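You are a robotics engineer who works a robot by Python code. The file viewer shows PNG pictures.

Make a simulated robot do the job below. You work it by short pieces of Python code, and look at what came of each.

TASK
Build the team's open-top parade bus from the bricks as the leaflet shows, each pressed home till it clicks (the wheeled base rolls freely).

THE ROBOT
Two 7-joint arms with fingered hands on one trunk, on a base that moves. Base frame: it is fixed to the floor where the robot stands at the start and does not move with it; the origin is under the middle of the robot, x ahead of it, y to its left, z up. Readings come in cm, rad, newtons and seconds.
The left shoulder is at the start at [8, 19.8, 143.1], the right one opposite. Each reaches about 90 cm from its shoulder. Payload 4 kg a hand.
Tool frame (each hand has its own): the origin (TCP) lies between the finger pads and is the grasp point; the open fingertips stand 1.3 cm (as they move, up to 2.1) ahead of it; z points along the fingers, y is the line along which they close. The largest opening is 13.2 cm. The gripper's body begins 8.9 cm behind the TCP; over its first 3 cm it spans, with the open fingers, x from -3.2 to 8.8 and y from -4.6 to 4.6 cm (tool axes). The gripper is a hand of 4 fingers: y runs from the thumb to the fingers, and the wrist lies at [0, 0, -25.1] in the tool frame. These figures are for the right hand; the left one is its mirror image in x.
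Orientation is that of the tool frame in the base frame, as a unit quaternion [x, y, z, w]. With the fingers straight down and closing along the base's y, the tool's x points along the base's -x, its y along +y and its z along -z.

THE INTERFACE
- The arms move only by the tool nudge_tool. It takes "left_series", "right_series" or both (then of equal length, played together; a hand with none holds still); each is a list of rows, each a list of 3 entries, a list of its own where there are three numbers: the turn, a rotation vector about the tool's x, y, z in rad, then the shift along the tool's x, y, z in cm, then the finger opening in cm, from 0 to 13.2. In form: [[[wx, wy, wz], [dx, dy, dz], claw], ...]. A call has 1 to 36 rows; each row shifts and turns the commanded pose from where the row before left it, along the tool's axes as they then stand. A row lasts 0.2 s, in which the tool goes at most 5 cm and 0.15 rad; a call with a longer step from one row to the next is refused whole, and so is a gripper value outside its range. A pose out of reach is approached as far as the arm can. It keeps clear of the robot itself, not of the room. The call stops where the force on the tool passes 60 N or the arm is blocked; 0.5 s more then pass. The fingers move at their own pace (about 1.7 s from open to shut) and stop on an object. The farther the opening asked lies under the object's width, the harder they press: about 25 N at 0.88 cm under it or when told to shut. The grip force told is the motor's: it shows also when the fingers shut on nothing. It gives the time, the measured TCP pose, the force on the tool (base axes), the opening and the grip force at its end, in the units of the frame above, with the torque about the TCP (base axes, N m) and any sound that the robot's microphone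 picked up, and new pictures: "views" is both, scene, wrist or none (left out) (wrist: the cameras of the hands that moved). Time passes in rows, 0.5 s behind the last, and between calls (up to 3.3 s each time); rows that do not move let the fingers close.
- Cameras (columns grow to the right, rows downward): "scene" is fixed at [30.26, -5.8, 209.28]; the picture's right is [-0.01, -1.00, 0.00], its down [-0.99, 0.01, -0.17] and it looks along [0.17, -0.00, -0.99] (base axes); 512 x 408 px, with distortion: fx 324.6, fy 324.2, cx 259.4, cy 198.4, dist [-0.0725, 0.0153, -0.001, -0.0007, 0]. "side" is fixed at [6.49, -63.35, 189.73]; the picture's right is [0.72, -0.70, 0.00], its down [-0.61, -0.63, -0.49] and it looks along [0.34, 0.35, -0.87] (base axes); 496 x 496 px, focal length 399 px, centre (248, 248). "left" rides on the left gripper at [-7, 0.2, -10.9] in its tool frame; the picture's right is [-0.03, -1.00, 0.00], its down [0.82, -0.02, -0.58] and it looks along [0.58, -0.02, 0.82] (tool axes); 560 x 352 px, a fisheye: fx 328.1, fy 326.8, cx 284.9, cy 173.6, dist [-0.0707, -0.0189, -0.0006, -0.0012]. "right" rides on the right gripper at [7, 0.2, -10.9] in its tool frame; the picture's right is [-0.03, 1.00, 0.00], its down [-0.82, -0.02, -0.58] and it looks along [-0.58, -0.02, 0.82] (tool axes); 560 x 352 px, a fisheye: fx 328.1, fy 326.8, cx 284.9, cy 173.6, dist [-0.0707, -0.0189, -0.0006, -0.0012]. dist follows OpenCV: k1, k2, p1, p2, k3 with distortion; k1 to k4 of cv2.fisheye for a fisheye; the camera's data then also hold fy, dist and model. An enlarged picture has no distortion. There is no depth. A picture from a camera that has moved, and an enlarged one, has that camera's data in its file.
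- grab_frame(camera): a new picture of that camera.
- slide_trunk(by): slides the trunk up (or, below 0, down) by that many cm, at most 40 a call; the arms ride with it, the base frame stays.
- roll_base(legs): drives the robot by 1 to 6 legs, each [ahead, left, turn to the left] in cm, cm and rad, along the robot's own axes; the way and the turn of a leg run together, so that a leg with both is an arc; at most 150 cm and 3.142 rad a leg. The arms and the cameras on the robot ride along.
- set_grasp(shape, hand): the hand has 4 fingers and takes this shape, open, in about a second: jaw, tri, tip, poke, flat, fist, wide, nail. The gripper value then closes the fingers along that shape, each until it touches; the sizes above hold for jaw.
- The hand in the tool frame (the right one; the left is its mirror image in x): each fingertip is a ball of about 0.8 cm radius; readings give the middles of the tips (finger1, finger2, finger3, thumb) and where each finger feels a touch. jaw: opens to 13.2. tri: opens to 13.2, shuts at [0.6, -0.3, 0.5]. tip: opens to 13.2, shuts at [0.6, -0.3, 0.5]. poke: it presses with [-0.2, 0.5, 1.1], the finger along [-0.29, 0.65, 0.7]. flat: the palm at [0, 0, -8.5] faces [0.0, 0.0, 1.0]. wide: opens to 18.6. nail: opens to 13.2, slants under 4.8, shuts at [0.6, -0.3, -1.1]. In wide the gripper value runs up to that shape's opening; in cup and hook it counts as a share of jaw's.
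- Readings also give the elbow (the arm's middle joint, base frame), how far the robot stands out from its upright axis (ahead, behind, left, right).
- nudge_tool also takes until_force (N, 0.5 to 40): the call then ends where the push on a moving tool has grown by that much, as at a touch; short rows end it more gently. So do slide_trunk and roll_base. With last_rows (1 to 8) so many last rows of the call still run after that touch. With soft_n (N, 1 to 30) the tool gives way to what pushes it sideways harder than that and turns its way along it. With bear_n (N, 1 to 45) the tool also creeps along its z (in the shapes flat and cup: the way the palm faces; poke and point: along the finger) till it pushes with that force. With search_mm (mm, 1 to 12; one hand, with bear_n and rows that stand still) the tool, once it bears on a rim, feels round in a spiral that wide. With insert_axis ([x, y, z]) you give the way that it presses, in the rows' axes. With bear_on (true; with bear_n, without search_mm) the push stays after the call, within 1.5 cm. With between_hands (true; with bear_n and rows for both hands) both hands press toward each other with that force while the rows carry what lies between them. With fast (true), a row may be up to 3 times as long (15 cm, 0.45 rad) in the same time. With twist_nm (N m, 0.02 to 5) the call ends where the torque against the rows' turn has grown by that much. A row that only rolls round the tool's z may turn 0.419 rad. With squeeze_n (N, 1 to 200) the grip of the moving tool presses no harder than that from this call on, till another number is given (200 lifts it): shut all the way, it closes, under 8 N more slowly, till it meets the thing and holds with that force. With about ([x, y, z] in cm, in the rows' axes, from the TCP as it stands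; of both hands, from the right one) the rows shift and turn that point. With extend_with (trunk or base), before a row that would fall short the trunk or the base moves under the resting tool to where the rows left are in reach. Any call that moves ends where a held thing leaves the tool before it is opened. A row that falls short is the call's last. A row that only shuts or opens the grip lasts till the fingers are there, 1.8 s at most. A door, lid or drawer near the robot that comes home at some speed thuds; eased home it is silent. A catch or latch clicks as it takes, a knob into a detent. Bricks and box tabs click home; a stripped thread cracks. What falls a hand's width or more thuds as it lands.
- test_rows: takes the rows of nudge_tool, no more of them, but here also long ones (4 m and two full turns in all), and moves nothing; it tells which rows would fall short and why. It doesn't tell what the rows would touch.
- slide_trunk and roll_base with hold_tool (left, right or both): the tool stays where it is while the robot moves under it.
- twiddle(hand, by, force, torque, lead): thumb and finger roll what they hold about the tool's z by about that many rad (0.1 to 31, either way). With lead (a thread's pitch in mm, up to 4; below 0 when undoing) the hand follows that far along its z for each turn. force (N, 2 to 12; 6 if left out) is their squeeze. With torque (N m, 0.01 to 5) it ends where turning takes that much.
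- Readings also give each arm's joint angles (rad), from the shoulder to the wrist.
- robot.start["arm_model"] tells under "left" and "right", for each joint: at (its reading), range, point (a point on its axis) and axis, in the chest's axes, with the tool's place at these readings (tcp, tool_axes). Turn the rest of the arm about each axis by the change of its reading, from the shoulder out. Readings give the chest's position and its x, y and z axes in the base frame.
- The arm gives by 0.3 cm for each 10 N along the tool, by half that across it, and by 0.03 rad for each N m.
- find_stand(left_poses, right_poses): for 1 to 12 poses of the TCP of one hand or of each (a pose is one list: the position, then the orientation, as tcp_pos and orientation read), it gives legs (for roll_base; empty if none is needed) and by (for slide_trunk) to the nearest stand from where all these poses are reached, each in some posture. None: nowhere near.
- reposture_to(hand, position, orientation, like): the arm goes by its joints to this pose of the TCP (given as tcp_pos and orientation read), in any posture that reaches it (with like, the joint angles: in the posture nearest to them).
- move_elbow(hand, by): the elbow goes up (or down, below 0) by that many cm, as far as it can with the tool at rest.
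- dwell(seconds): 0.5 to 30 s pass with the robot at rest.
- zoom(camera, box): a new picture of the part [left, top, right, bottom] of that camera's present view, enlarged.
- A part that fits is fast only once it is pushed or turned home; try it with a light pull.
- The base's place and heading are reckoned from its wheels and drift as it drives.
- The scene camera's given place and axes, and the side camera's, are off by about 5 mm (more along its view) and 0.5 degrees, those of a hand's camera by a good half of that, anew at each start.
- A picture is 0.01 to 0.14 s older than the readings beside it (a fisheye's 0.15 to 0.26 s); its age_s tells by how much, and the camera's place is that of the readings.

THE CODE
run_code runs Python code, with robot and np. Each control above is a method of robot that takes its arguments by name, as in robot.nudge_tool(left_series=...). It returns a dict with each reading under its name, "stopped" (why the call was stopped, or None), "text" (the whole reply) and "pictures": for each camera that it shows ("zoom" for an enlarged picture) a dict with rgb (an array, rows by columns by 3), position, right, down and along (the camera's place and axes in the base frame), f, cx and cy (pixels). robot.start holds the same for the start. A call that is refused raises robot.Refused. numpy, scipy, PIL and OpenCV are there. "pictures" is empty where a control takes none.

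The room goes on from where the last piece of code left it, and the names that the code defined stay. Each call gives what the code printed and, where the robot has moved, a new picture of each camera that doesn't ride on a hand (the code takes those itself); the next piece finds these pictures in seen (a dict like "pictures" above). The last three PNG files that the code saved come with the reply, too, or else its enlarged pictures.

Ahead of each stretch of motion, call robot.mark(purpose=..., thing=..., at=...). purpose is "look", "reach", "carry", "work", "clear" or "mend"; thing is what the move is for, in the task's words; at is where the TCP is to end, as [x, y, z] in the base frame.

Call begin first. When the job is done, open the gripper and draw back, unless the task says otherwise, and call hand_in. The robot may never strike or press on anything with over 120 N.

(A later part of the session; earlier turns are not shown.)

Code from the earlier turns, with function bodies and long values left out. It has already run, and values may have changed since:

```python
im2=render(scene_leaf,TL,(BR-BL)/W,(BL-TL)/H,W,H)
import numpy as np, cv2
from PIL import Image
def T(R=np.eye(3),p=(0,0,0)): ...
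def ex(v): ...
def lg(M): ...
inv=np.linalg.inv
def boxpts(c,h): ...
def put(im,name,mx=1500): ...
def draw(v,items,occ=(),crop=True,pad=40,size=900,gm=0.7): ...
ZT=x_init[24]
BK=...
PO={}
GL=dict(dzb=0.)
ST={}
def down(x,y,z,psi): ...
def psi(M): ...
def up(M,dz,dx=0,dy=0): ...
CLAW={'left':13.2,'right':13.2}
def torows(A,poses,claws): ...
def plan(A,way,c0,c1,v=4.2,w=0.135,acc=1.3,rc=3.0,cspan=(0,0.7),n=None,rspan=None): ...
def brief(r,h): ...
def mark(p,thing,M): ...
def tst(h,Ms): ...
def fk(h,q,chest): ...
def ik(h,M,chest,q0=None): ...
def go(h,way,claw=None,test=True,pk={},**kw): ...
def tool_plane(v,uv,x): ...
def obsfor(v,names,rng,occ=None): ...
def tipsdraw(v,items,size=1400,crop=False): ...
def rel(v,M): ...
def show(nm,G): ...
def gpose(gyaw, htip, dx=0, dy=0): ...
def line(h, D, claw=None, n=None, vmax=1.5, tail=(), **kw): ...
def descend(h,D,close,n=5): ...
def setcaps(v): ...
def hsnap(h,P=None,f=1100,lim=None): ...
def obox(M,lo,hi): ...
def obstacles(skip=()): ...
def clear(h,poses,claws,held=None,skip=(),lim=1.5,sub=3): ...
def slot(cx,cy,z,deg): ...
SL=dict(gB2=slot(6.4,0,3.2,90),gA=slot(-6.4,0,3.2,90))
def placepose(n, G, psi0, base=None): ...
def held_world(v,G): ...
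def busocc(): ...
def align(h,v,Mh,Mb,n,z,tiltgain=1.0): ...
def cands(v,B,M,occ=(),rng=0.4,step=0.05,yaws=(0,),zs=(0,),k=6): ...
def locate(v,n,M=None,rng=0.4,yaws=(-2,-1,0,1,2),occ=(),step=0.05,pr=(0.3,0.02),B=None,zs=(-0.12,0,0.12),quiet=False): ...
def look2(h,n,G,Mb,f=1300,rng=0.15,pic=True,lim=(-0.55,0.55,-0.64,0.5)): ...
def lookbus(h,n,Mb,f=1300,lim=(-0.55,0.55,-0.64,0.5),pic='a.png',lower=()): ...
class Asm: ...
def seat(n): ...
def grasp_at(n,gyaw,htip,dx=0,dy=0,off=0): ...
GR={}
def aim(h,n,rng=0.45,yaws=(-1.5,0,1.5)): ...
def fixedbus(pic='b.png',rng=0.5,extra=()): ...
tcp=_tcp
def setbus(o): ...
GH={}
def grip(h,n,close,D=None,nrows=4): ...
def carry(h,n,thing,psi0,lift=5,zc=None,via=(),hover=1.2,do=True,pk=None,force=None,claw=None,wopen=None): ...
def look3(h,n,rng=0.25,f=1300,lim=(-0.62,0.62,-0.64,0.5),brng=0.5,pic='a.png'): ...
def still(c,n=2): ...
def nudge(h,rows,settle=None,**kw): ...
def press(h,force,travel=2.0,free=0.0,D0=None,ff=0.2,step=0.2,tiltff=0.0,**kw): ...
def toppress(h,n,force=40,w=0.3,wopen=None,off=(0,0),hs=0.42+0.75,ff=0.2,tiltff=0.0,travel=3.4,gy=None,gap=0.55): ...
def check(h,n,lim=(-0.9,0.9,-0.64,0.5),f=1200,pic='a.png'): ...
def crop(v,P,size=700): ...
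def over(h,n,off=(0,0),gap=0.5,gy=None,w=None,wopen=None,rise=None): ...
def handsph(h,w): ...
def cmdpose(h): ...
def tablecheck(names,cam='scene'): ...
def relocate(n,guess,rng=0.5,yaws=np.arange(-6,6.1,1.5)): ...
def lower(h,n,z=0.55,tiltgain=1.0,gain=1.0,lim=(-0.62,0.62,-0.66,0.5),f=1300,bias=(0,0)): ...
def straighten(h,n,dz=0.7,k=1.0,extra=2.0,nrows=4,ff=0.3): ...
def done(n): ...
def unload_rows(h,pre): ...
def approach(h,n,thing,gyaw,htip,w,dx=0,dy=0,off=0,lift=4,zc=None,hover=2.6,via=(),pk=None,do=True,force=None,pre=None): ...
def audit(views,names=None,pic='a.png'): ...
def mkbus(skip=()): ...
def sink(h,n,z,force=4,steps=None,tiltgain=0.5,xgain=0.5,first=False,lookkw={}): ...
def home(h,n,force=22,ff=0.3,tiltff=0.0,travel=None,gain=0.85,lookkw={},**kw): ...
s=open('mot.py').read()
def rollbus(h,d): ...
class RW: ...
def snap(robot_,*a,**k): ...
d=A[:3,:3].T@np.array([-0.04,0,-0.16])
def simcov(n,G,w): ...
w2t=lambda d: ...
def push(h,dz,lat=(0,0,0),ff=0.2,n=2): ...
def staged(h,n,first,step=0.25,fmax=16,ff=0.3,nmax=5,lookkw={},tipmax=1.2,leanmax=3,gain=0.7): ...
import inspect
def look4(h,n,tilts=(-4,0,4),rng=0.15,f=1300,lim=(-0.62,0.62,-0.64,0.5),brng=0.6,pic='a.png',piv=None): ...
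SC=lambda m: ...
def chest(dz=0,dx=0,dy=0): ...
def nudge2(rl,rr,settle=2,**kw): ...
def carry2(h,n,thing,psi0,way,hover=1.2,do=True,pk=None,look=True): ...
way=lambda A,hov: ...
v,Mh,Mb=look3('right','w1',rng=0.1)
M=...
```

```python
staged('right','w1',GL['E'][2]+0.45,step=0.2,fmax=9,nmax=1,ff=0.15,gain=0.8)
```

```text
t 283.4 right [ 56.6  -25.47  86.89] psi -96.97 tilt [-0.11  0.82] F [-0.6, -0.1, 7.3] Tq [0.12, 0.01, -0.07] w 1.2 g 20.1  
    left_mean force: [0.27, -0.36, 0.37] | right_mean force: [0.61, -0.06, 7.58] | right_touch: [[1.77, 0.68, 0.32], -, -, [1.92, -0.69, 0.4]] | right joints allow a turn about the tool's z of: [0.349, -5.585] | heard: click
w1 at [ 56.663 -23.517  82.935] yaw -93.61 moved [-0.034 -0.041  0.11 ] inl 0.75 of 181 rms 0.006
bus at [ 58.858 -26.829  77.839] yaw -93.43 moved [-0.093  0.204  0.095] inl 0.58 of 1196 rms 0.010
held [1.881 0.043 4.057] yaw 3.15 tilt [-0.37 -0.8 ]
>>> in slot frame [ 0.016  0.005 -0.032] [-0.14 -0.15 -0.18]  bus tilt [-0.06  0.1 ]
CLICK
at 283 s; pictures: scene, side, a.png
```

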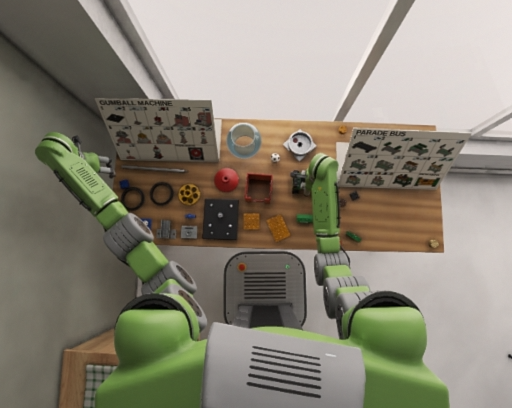

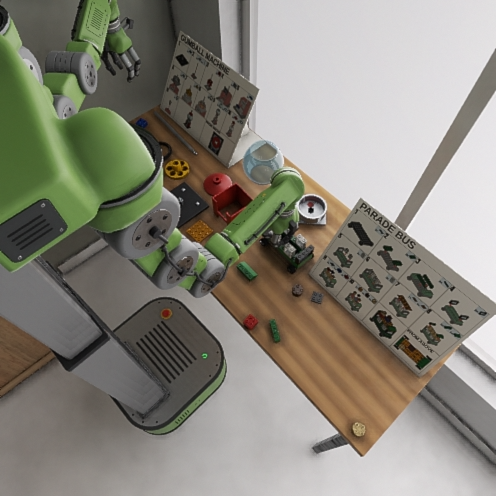

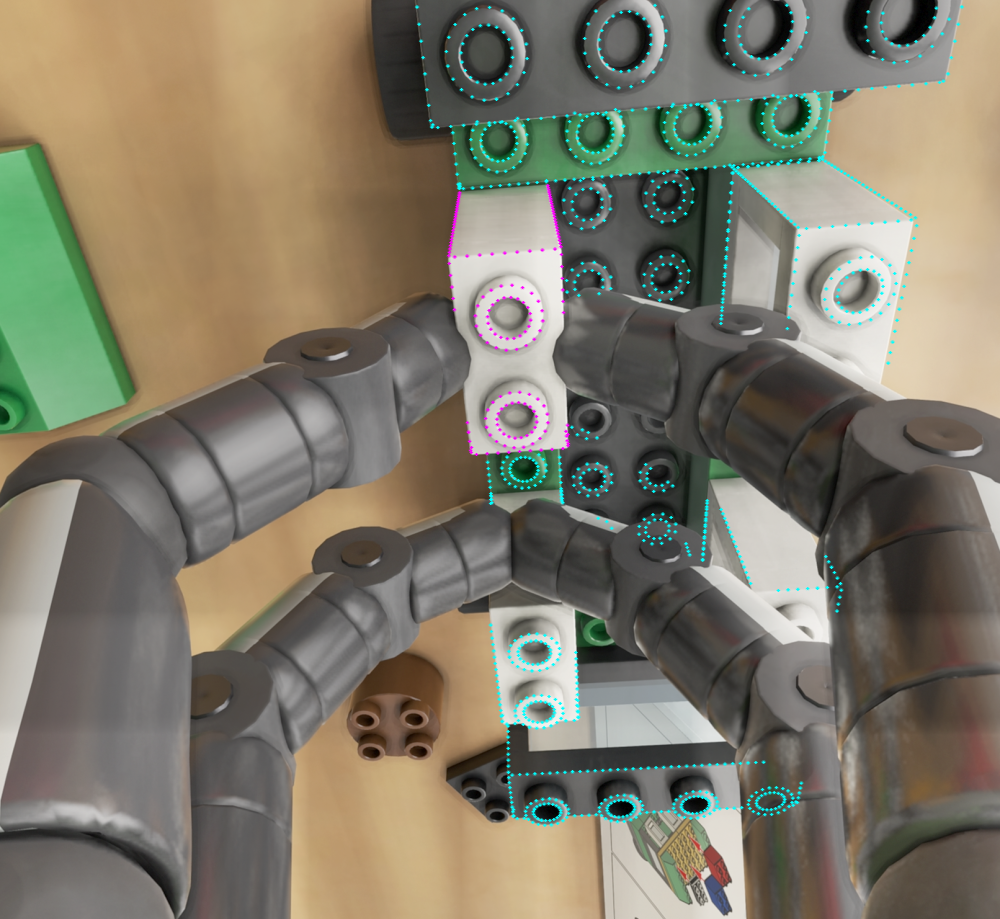

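```python
done('w1')
print(np.round(handsph('right',7.4)[:11],2)); print(np.round(handsph('right',1.0)[:11],2)); print(ST['left_fingertips'],ST['left_gripper_width'])
print(BK['p44'].nx,BK['p44'].ny,BK['p44'].h,BK['p46'].nx,BK['p46'].ny,BK['p46'].a,BK['p46'].b)
tablecheck(['p44','p46','slope'])
z=robot.zoom(camera='side',box=[305,255,400,350]); Image.fromarray(z['pictures']['zoom']['rgb']).resize((900,900),Image.LANCZOS).save('c.png')
```

```text
[[-1.8  -4.5   0.72  0.8 ]
 [-1.8  -4.86  0.03  0.85]
 [-1.8  -5.23 -0.43  0.9 ]
 [-1.8  -5.59 -0.9   0.95]
 [-1.8  -5.7  -1.67  0.99]
 [-1.8  -5.81 -2.45  1.04]
 [-1.8  -5.92 -3.22  1.08]
 [-1.8  -6.03 -4.    1.12]
 [-1.8  -5.32 -5.15  1.15]
 [-1.8  -4.61 -6.3   1.18]
 [-1.8  -3.91 -7.45  1.22]]
[[-1.8  -1.3   0.72  0.8 ]
 [-1.8  -1.84  0.03  0.85]
 [-1.8  -2.39 -0.43  0.9 ]
 [-1.8  -2.93 -0.9   0.95]
 [-1.8  -3.62 -1.67  0.99]
 [-1.8  -4.3  -2.45  1.04]
 [-1.8  -4.97 -3.22  1.08]
 [-1.8  -5.66 -4.    1.12]
 [-1.8  -5.04 -5.15  1.15]
 [-1.8  -4.43 -6.3   1.18]
 [-1.8  -3.81 -7.45  1.22]]
[[-1.77, 3.34, 0.4], [1.83, 3.33, 0.52], [1.83, -3.37, 0.46], [-1.74, -3.35, 0.49]] 4.93
4 4 0.64 6 4 4.780000000000001 3.18
p44 at [43.606 -2.272 77.79 ] yaw -89.22 moved [-0.004 -0.001  0.046] inl 0.81 of 634 rms 0.018
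p46 at [ 40.822 -13.077  77.833] yaw 22.73 moved [-0.019  0.007  0.089] inl 0.82 of 878 rms 0.017
slope at [ 44.529 -23.804  77.753] yaw -92.99 moved [0.004 0.008 0.009] inl 0.79 of 406 rms 0.019
at 283 s; pictures: b.png, c.png
```

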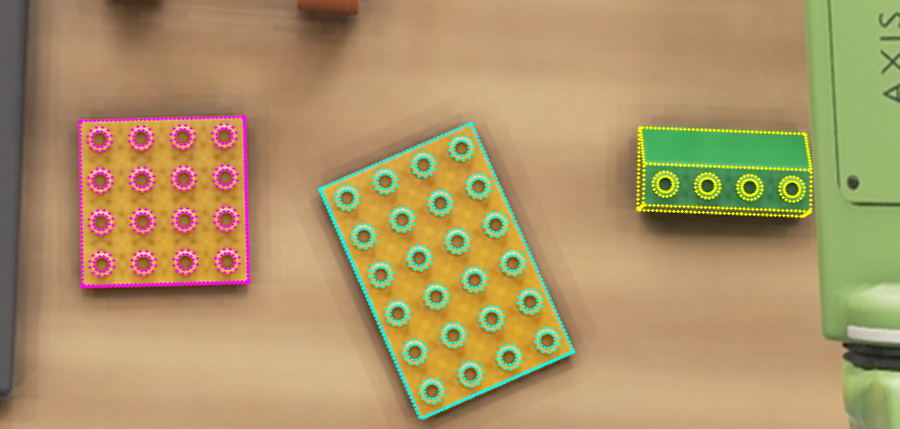

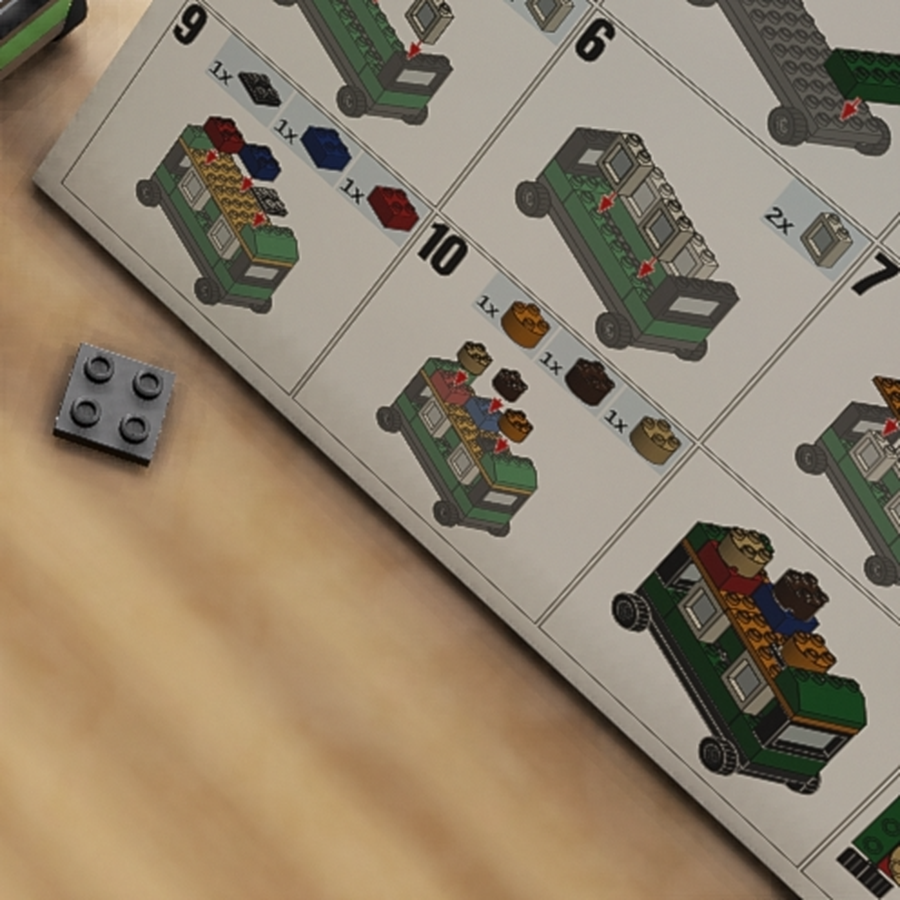

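```python
z=robot.zoom(camera='scene',box=[398,146,456,192]); a=Image.fromarray(z['pictures']['zoom']['rgb']); a.resize((1200,int(1200*a.size[1]/a.size[0])),Image.LANCZOS).save('c.png')
z=robot.zoom(camera='side',box=[385,300,465,380]); a=Image.fromarray(z['pictures']['zoom']['rgb']); a.resize((1000,1000),Image.LANCZOS).save('b.png')
for gy in (0,90,180,270):
    for n,dx in (('p44',0),('p46',2.0),('p46',-2.0)):
        if n=='p46' and gy in(90,270): continue
        Mg=PO[n]@gpose(gy,0.9,dx,0); print(n,gy,dx,round(psi(Mg)),clear('right',[up(Mg,6),up(Mg,3),Mg],[7.4]*3,skip=(n,),lim=1.5), round(ik('right',Mg,chest(),ST['right_joint angles'])[1],2))
```

```text
p44 0 0 -89 {'housing': (0.26, 1, 18)} 5.78
p46 0 2.0 23 {'p44^': (0.85, 2, 14), 'p44': (0.88, 2, 13), 'slope': (1.48, 2, 25)} 0.0
p46 0 -2.0 23 {'slope': (1.34, 2, 3)} 0.0
p44 90 0 1 {'dark plate': (-0.78, 2, 12), 'p46^': (1.01, 2, 25), 'p46': (1.05, 2, 24)} 0.0
p44 180 0 91 {'housing': (0.26, 1, 29)} 34.97
p46 180 2.0 -157 {'p44^': (0.85, 2, 25), 'p44': (0.88, 2, 24), 'slope': (1.48, 2, 14)} 16.94
p46 180 -2.0 -157 {'slope': (1.34, 2, 36)} 16.33
p44 270 0 -179 {'dark plate': (-0.78, 2, 23), 'p46^': (1.01, 2, 14), 'p46': (1.05, 2, 13), 'housing': (1.45, 2, 50)} 29.12
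at 283 s; pictures: c.png, b.png
```

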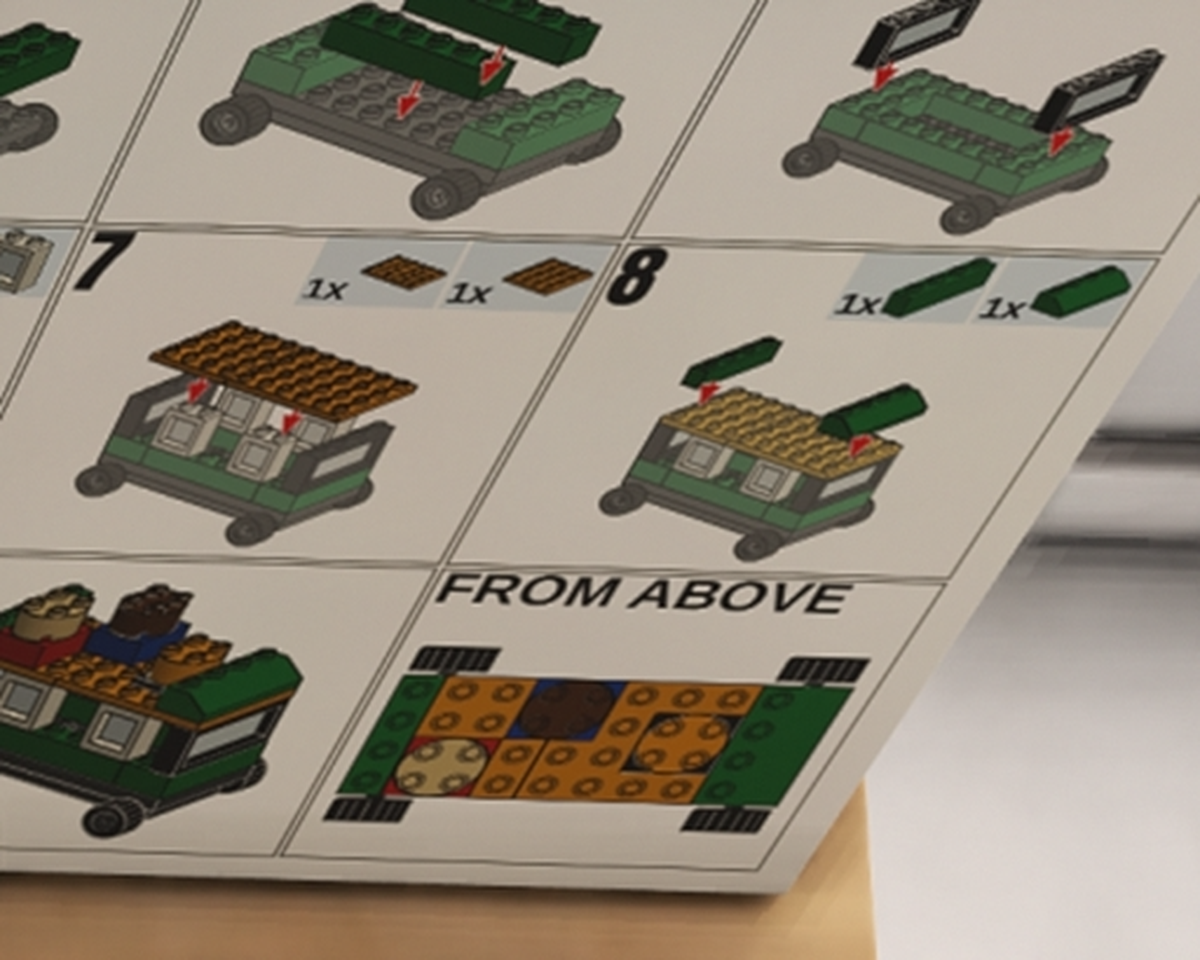

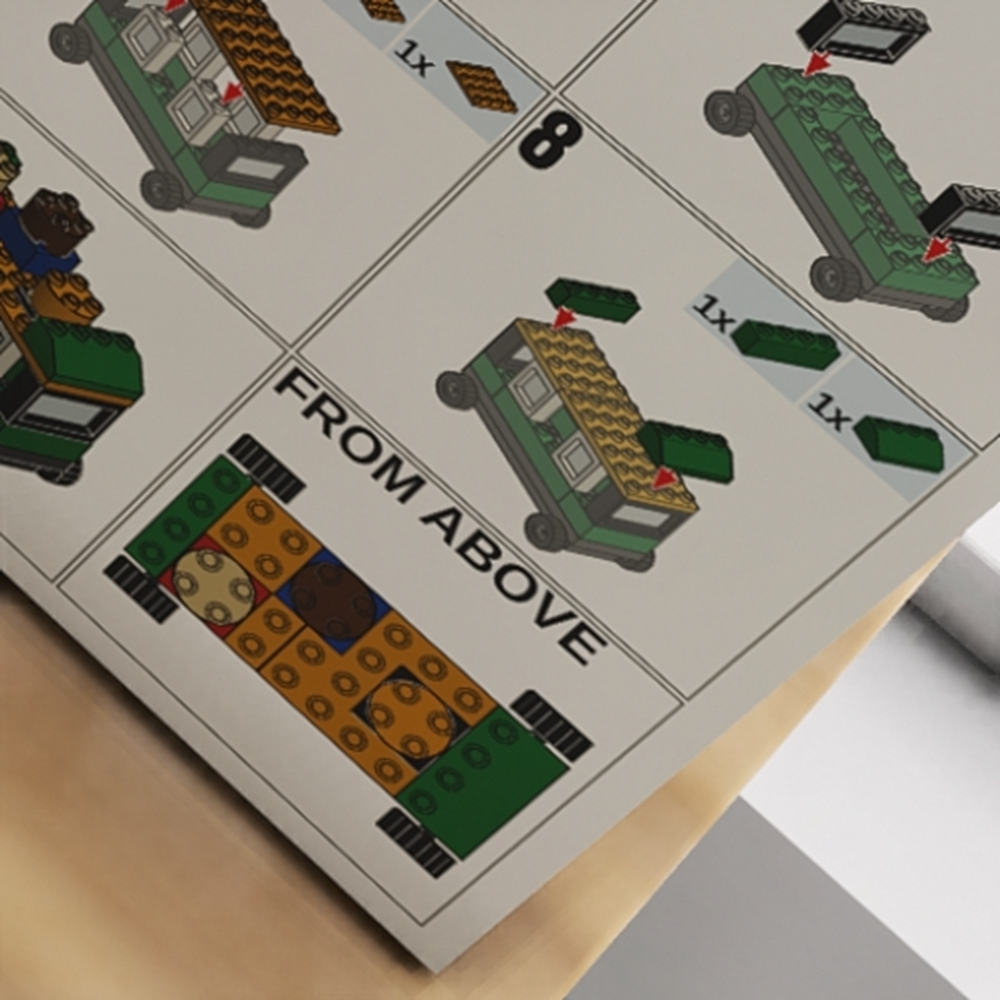

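```python
print([k for k in dir(v) if not k.startswith('_')])
P=boxpts(np.array([44,1,79]),[7,7,1]); vs=snap(robot,'scene',P)
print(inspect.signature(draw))
im=Image.fromarray(vs.rgb) if hasattr(vs,'rgb') else None
from PIL import ImageDraw
s=1000/im.size[0]; im2=im.resize((1000,int(im.size[1]*s)),Image.LANCZOS); d=ImageDraw.Draw(im2)
for y in (0.93,2.5,3.0,3.5):
    uv=vs.proj(np.array([[x,y,ZT] for x in np.linspace(39,49,11)])) if hasattr(vs,'proj') else None
    uv=np.array(uv)[...,:2] if not isinstance(uv,tuple) else uv[0]
    for u in uv: d.ellipse([(u[0]+.5)*s-2,(u[1]+.5)*s-2,(u[0]+.5)*s+2,(u[1]+.5)*s+2],fill=(0,255,255))
im2.save('c.png')
for p in (-89,91):
    A=tcp('right'); Ms=[up(A,6),down(50,-10,92,(p-97)/2),down(43.6,-2.3,85,p),down(43.6,-2.3,79.1,p)]
    print(p,tst('right',Ms)['text'][:420])
```

```text
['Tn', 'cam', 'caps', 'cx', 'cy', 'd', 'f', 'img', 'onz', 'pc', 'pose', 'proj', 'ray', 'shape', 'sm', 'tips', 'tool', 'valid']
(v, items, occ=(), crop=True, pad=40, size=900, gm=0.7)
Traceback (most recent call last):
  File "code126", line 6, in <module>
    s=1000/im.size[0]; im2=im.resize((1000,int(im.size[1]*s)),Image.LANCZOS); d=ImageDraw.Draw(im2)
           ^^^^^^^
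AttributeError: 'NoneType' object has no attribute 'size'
at 283 s; pictures: 2345_zoom.png
```

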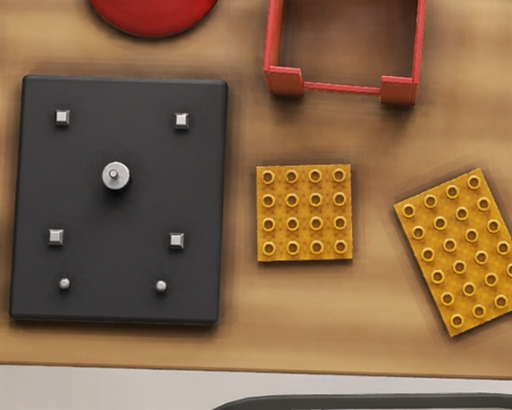

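```python
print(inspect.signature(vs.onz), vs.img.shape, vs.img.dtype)
for uv in ((226,120),(224,180),(221,240),(219,300)):
    print(uv,np.round(vs.onz(np.array(uv,float),ZT),2),np.round(vs.onz(np.array(uv,float),ZT+1.3),2))
for uv in ((272,94),(302,96),(382,102),(415,104),(264,68),(420,80)):
    print(uv,np.round(vs.onz(np.array(uv,float),ZT),2),np.round(vs.onz(np.array(uv,float),87),2))
print(np.round(vs.onz(np.array([257,212.]),ZT+0.64),2))
for p in (-89,91):
    A=tcp('right'); Ms=[up(A,6),down(50,-10,92,(p-97)/2),down(43.6,-2.3,85,p),down(43.6,-2.3,79.1,p)]
    print(p,tst('right',Ms)['text'][:520])
im=Image.fromarray(np.clip(vs.img,0,255).astype(np.uint8)).crop((190,130,290,290)).resize((600,960),Image.LANCZOS); im=im.point(lambda t:int(255*(t/255)**0.6)); im.save('c.png')
```

```text
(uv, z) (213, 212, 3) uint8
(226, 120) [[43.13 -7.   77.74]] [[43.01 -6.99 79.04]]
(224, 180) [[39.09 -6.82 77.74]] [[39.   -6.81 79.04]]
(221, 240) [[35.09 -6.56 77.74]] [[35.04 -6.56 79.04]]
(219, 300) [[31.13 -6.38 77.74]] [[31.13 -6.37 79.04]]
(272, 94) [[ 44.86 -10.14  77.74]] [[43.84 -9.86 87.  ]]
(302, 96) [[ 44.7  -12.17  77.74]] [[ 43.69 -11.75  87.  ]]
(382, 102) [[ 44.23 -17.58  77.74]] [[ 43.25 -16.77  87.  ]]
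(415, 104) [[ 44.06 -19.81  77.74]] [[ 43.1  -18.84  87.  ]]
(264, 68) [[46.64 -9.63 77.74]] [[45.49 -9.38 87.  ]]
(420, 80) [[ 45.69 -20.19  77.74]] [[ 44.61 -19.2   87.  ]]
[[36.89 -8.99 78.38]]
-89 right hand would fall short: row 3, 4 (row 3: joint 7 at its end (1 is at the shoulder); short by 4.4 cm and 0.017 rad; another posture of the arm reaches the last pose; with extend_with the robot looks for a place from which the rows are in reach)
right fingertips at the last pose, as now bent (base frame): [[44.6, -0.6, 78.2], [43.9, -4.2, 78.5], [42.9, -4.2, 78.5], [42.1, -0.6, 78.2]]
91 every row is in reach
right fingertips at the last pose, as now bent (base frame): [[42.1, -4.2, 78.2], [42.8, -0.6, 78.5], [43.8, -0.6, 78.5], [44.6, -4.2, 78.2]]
at 283 s; pictures: scene, side, c.png
```

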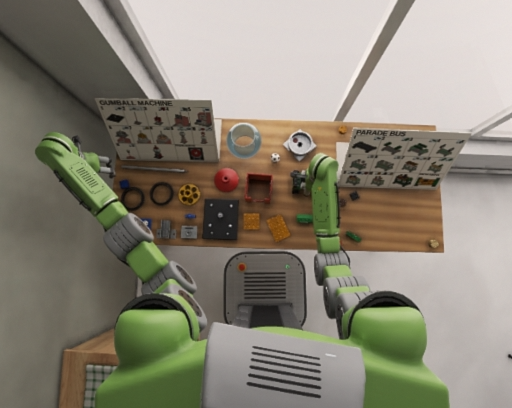

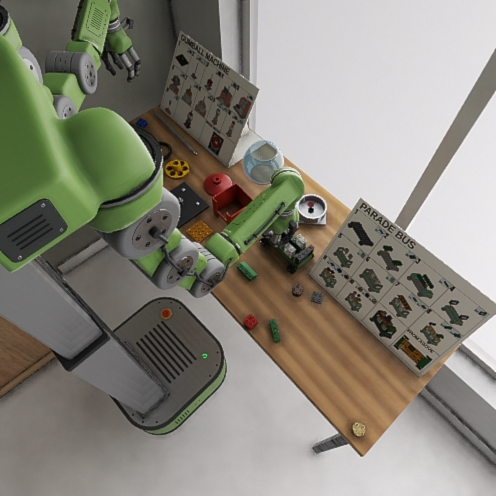

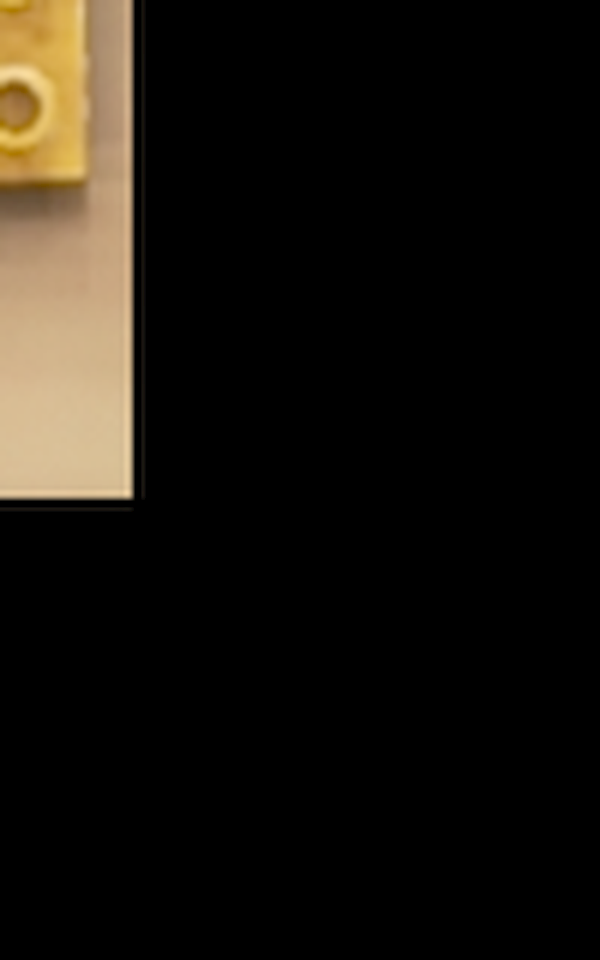

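```python
SL['p44']=slot(-4.8,0,8.96,0); SL['p46']=slot(3.2,0,8.96,0)
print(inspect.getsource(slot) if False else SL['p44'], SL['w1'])
D=approach('right','p44','orange 4x4 plate',180,0.95,7.2,dx=-0.4,dy=-0.2,pre=2.4,lift=5,zc=91,via=[[50,-16,93]],do=False,force=+1,pk=dict(rspan=(0.08,0.8),w=0.148))
```

```text
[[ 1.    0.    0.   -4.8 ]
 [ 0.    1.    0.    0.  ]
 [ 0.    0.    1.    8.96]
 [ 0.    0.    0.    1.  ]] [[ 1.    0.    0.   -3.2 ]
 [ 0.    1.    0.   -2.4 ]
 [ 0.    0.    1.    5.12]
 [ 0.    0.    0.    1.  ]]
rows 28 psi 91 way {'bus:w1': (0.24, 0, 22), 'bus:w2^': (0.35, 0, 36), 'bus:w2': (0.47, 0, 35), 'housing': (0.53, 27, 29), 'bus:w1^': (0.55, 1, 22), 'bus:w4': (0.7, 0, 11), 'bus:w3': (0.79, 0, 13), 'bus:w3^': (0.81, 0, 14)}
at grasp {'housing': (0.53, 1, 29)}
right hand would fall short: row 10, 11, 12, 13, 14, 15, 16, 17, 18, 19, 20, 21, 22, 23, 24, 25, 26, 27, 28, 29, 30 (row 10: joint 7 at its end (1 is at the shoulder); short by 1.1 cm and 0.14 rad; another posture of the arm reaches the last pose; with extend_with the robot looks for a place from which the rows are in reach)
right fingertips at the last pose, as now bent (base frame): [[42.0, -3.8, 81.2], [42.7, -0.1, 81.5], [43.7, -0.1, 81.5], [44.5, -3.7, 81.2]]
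at 283 s; pictures: scene, side
```

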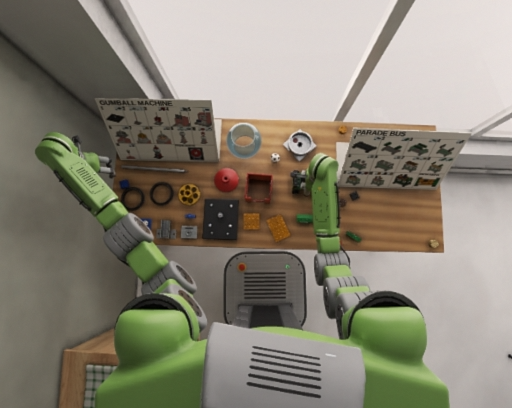

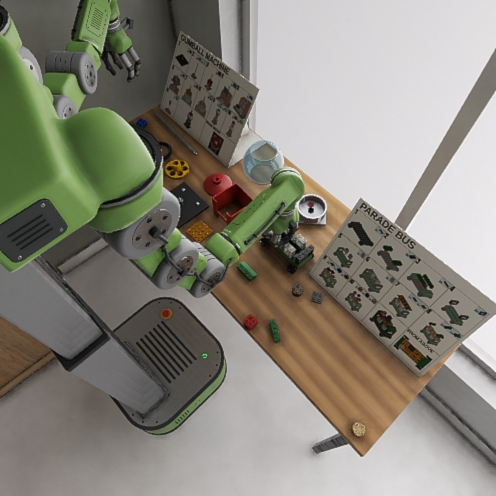

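```python
A=tcp('right'); Mg=PO['p44']@GR['p44']; hov=up(Mg,2.6)
for fo in (-1,1,188,-188,np.radians(188)):
    plan.force=fo
    try:
        ps,cl=plan(A,[up(A,5),[50,-16,93],[hov[0,3],hov[1,3],91],hov],2.4,7.2,cspan=(0.3,0.75),rspan=(0.12,0.8),w=0.148)
        print(fo,len(ps),[round(psi(p)) for p in ps])
    except Exception as e: print(fo,e)
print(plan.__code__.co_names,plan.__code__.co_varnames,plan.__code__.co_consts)
```

```text
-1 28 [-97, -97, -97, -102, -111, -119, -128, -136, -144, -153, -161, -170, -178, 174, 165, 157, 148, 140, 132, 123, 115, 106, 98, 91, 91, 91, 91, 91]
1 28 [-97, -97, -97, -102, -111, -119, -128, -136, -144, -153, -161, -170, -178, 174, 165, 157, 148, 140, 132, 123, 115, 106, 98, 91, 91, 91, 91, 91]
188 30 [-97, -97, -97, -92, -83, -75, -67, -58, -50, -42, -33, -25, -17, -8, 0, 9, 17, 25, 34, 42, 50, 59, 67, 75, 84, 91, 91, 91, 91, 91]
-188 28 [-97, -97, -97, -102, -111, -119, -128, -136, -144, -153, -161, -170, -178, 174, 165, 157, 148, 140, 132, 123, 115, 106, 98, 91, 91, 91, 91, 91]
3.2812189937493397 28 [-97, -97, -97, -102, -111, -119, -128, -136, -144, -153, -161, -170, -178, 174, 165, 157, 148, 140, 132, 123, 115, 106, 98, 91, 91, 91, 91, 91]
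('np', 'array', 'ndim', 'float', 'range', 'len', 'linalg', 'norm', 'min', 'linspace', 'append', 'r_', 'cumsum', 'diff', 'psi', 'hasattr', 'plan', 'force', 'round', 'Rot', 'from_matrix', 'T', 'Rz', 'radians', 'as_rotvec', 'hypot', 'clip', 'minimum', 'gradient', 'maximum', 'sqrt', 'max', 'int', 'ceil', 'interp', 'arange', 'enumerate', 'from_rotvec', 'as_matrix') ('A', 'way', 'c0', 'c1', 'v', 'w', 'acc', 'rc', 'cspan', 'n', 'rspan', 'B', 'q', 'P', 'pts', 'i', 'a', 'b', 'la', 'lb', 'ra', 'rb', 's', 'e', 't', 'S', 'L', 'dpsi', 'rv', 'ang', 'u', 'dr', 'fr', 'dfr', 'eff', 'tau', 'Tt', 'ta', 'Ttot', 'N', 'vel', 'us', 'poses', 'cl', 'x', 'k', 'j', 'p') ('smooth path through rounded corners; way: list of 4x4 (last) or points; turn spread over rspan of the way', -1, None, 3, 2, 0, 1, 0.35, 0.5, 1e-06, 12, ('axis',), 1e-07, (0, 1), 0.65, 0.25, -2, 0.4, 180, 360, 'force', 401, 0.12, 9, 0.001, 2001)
at 283 s; pictures: none, as the robot has not moved
```

```python
D=approach('right','p44','orange 4x4 plate',180,0.95,7.2,dx=-0.4,dy=-0.25,pre=2.4,lift=5,zc=90.5,via=[[50,-16,92.5]],force=188,pk=dict(rspan=(0.12,0.78),w=0.148,cspan=(0.3,0.7)))
```

```text
rows 30 psi 91 way {'bus:w1': (0.24, 0, 22), 'bus:w2^': (0.36, 0, 36), 'bus:w2': (0.48, 0, 35), 'bus:w1^': (0.55, 1, 22), 'housing': (0.58, 29, 29), 'bus:w4': (0.7, 0, 11), 'bus:w3': (0.8, 0, 13), 'bus:w3^': (0.82, 0, 14)}
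at grasp {'housing': (0.58, 1, 29)}
t 285.1 right [ 56.57 -25.49  86.88] psi -96.81 tilt [0.1 0.4] F [0.5, 0.9, -0.3] Tq [0.01, 0.01, 0.01] w 2.27 g 0.0  
    right joints allow a turn about the tool's z of: [0.349, -5.585]
t 291.6 right [43.28 -1.87 81.76] psi 90.97 tilt [-0.25  0.57] F [-0.1, 0.2, 0.2] Tq [0.01, 0.0, 0.01] w 7.26 g 0.1  
    left_mean force: [0.03, -0.22, -0.29] | right_mean force: [0.25, -0.15, -0.33] | right joints allow a turn about the tool's z of: [2.793, -3.142]
p44 at [43.666 -2.436 77.864] yaw -89.16 moved [ 0.056 -0.165  0.121] inl 0.79 of 584 rms 0.007
brick [ 0.453 -0.38   3.88 ] yaw 179.85 tilt [0.3  0.56]
to go [ 0.066 -0.123  2.428  0.005 -0.01   0.003]
at 292 s; pictures: scene, side, a.png
```

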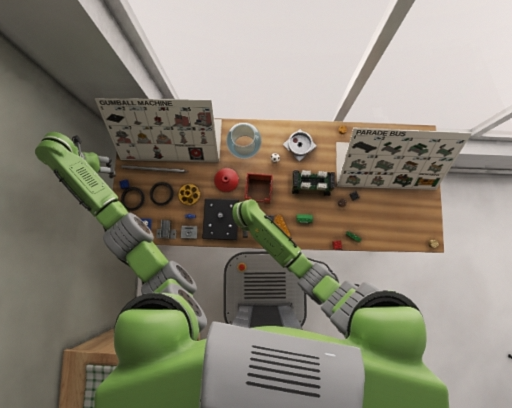

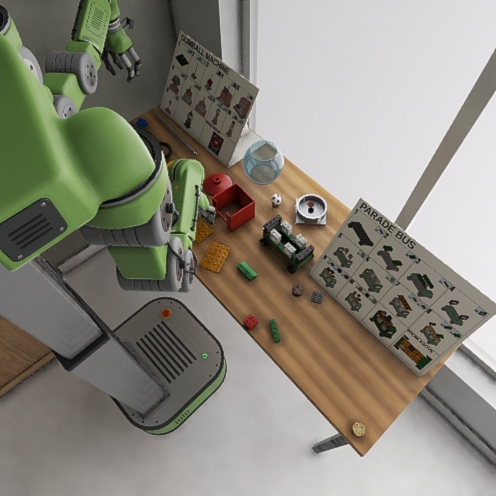

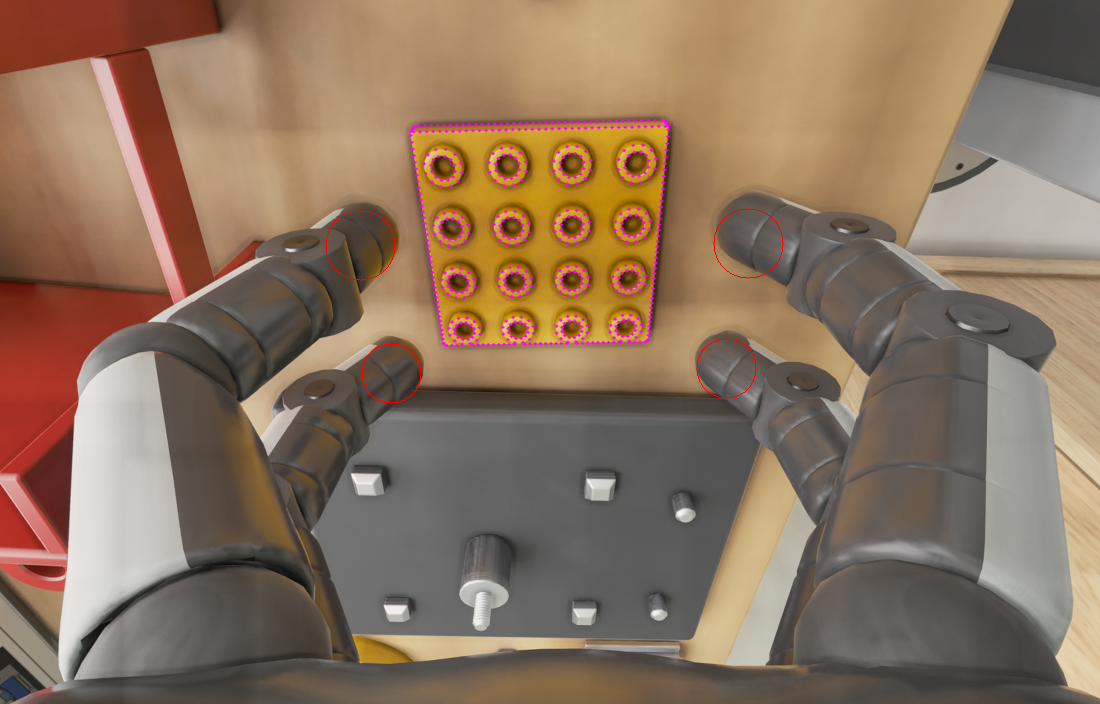

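```python
def touchdown(h,D,above=0.4,below=0.4,force=2.0,step=0.1):
    d=lg(D); ps=[ex(np.r_[d[:2]*b,(d[2]-above)*a,d[3:]*b]) for a,b in((0.2,0.5),(0.6,1),(0.9,1),(1,1))]
    B=ps[-1]
    for s in np.arange(step,above+below+1e-6,step): ps.append(B@T(p=[0,0,s]))
    r=nudge(h,torows(np.eye(4),ps,[CLAW[h]]*len(ps)),until_force=force); print(r['stopped'],r[h+'_fingertips']); return r
r=touchdown('right',GL['D'])
D2=aim('right','p44',rng=0.3,yaws=(0,))
```

```text
t 293.8 right [43.37 -2.03 79.47] psi 90.97 tilt [-0.    0.16] F [0.7, -0.2, 0.0] Tq [-0.03, 0.0, 0.02] w 7.27 g 0.1 STOP stopped in row 7 (right hand): the force on the tool changed by as much as was asked; the commanded pose now lies on the row's line, as far along as the tool got
    right joints allow a turn about the tool's z of: [2.793, -3.142] | stopped in row 7 (right hand): the force on the tool changed by as much as was asked; the commanded pose now lies on the row's line, as far along as the tool got
stopped in row 7 (right hand): the force on the tool changed by as much as was asked; the commanded pose now lies on the row's line, as far along as the tool got [[1.7, 4.34, 0.6], [-1.8, 4.42, 0.57], [-1.77, -4.39, 0.53], [1.85, -4.4, 0.58]]
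p44 at [43.676 -2.381 77.834] yaw -89.09 moved [ 0.066 -0.11   0.09 ] inl 0.79 of 573 rms 0.007
brick [ 0.42  -0.33   1.732] yaw 179.85 tilt [-0.09  0.16]
to go [ 0.024 -0.083  0.28  -0.002 -0.003  0.003]
at 294 s; pictures: scene, side, a.png
```

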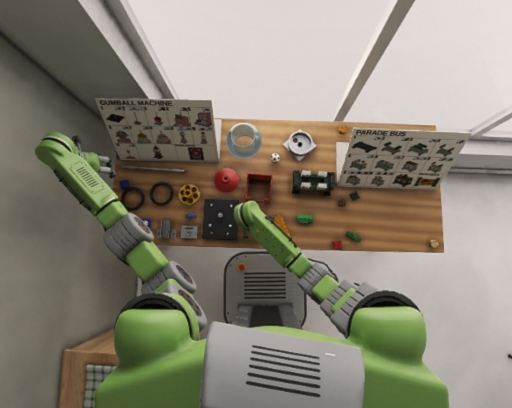

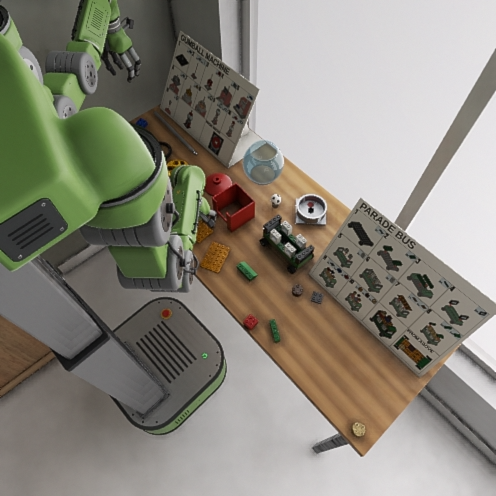

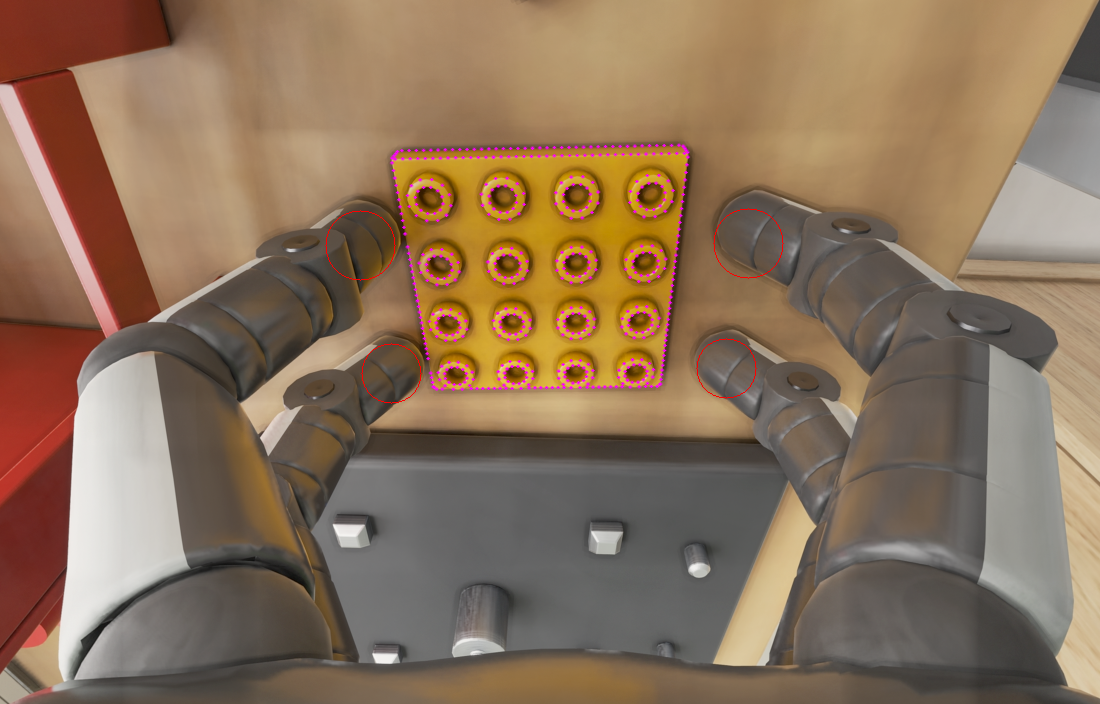

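```python
r=nudge('right',still(7.2,4)+still(5.3,3),bear_n=3); print(r['right_fingertips'])
v=hsnap('right',f=1100,lim=(-0.62,0.62,-0.64,0.5)); M,m=locate(v,'p44',held_world(v,T(p=[0.42,0,1.6])@inv(gpose(180,-0.5))),rng=0.4,yaws=(-1.5,0,1.5),pr=(0.3,0.1)); GH['p44']=rel(v,M); show('held',GH['p44'])
put(draw(v,[(BK['p44'],M)],crop=False,size=1000),'a.png')
```

```text
t 295.7 right [43.34 -1.99 79.46] psi 90.97 tilt [0.16 0.  ] F [-1.4, 0.8, 4.7] Tq [-0.01, 0.03, -0.01] w 5.7 g 5.1  
    left_mean force: [0.2, 0.06, 0.13] | right_mean force: [-0.31, -0.41, 3.1] | right_touch: [[1.89, 3.26, 0.91], [-1.79, 3.28, 0.91], [-1.89, -3.23, 0.83], [1.85, -3.11, 0.93]] | right joints allow a turn about the tool's z of: [2.793, -3.142]
[[1.85, 3.7, 0.49], [-1.78, 3.6, 0.51], [-1.81, -3.73, 0.44], [1.8, -3.6, 0.48]]
p44 at [43.274 -2.323 77.871] yaw -89.92 moved [-0.048  0.023 -0.088] inl 0.78 of 520 rms 0.007
held [0.396 0.048 1.688] yaw 179.04 tilt [-0.18  0.24]
at 296 s; pictures: scene, side, a.png
```

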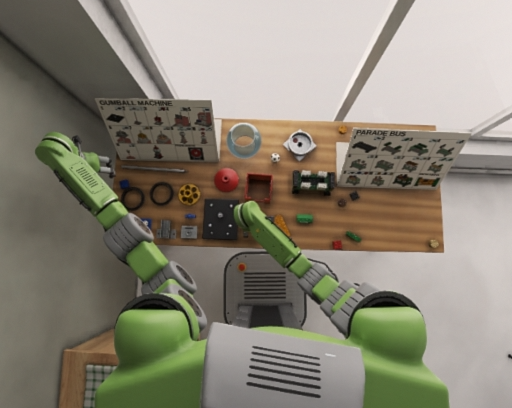

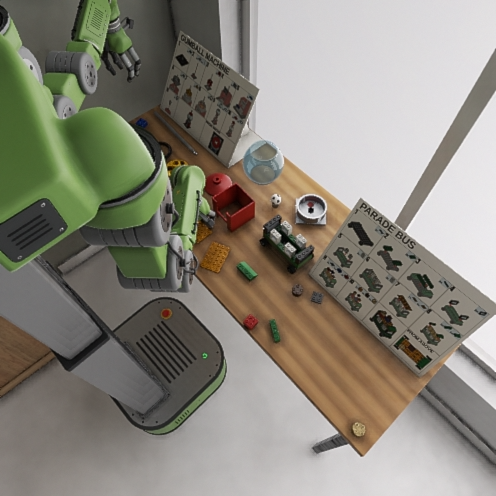

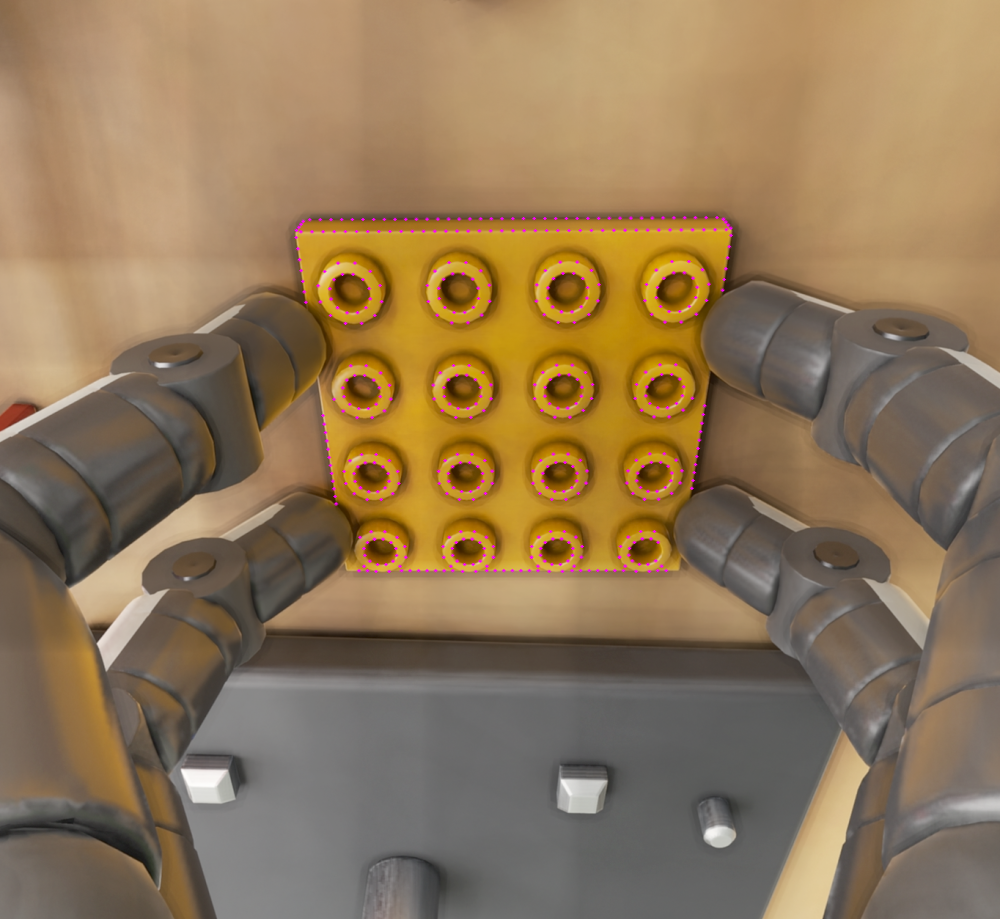

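```python
o=fixedbus(); setbus(o); GL['w']=5.7
_=carry('right','p44','orange 4x4 plate',87,lift=10,zc=91.3,via=[[47,-12,91.5]],hover=1.2,do=False)
```

```text
bus at [ 58.957 -27.073  77.752] yaw -93.61 moved [ 0.099 -0.244  0.008] inl 0.68 of 3002 rms 0.022
bus at [ 58.951 -27.061  77.763] yaw -93.59 moved [ 0.093 -0.232  0.02 ] inl 0.67 of 2745 rms 0.018
bus [ 58.959 -27.068 -93.669   0.017]
rows 13 psi 87 way {'housing': (0.71, 1, 29), 'bus:kA^': (0.84, 11, 60), 'bus:w2^': (0.84, 11, 94), 'bus:w1^': (0.84, 11, 86)}
at seat {'bus:w1^': (0.44, 1, 33), 'bus:w1': (0.45, 1, 33), 'bus:kA': (0.48, 1, 11), 'bus:kA^': (0.48, 1, 11), 'bus:w2': (0.56, 1, 22), 'bus:w2^': (0.57, 1, 22)}
at 296 s; pictures: scene, side, b.png
```

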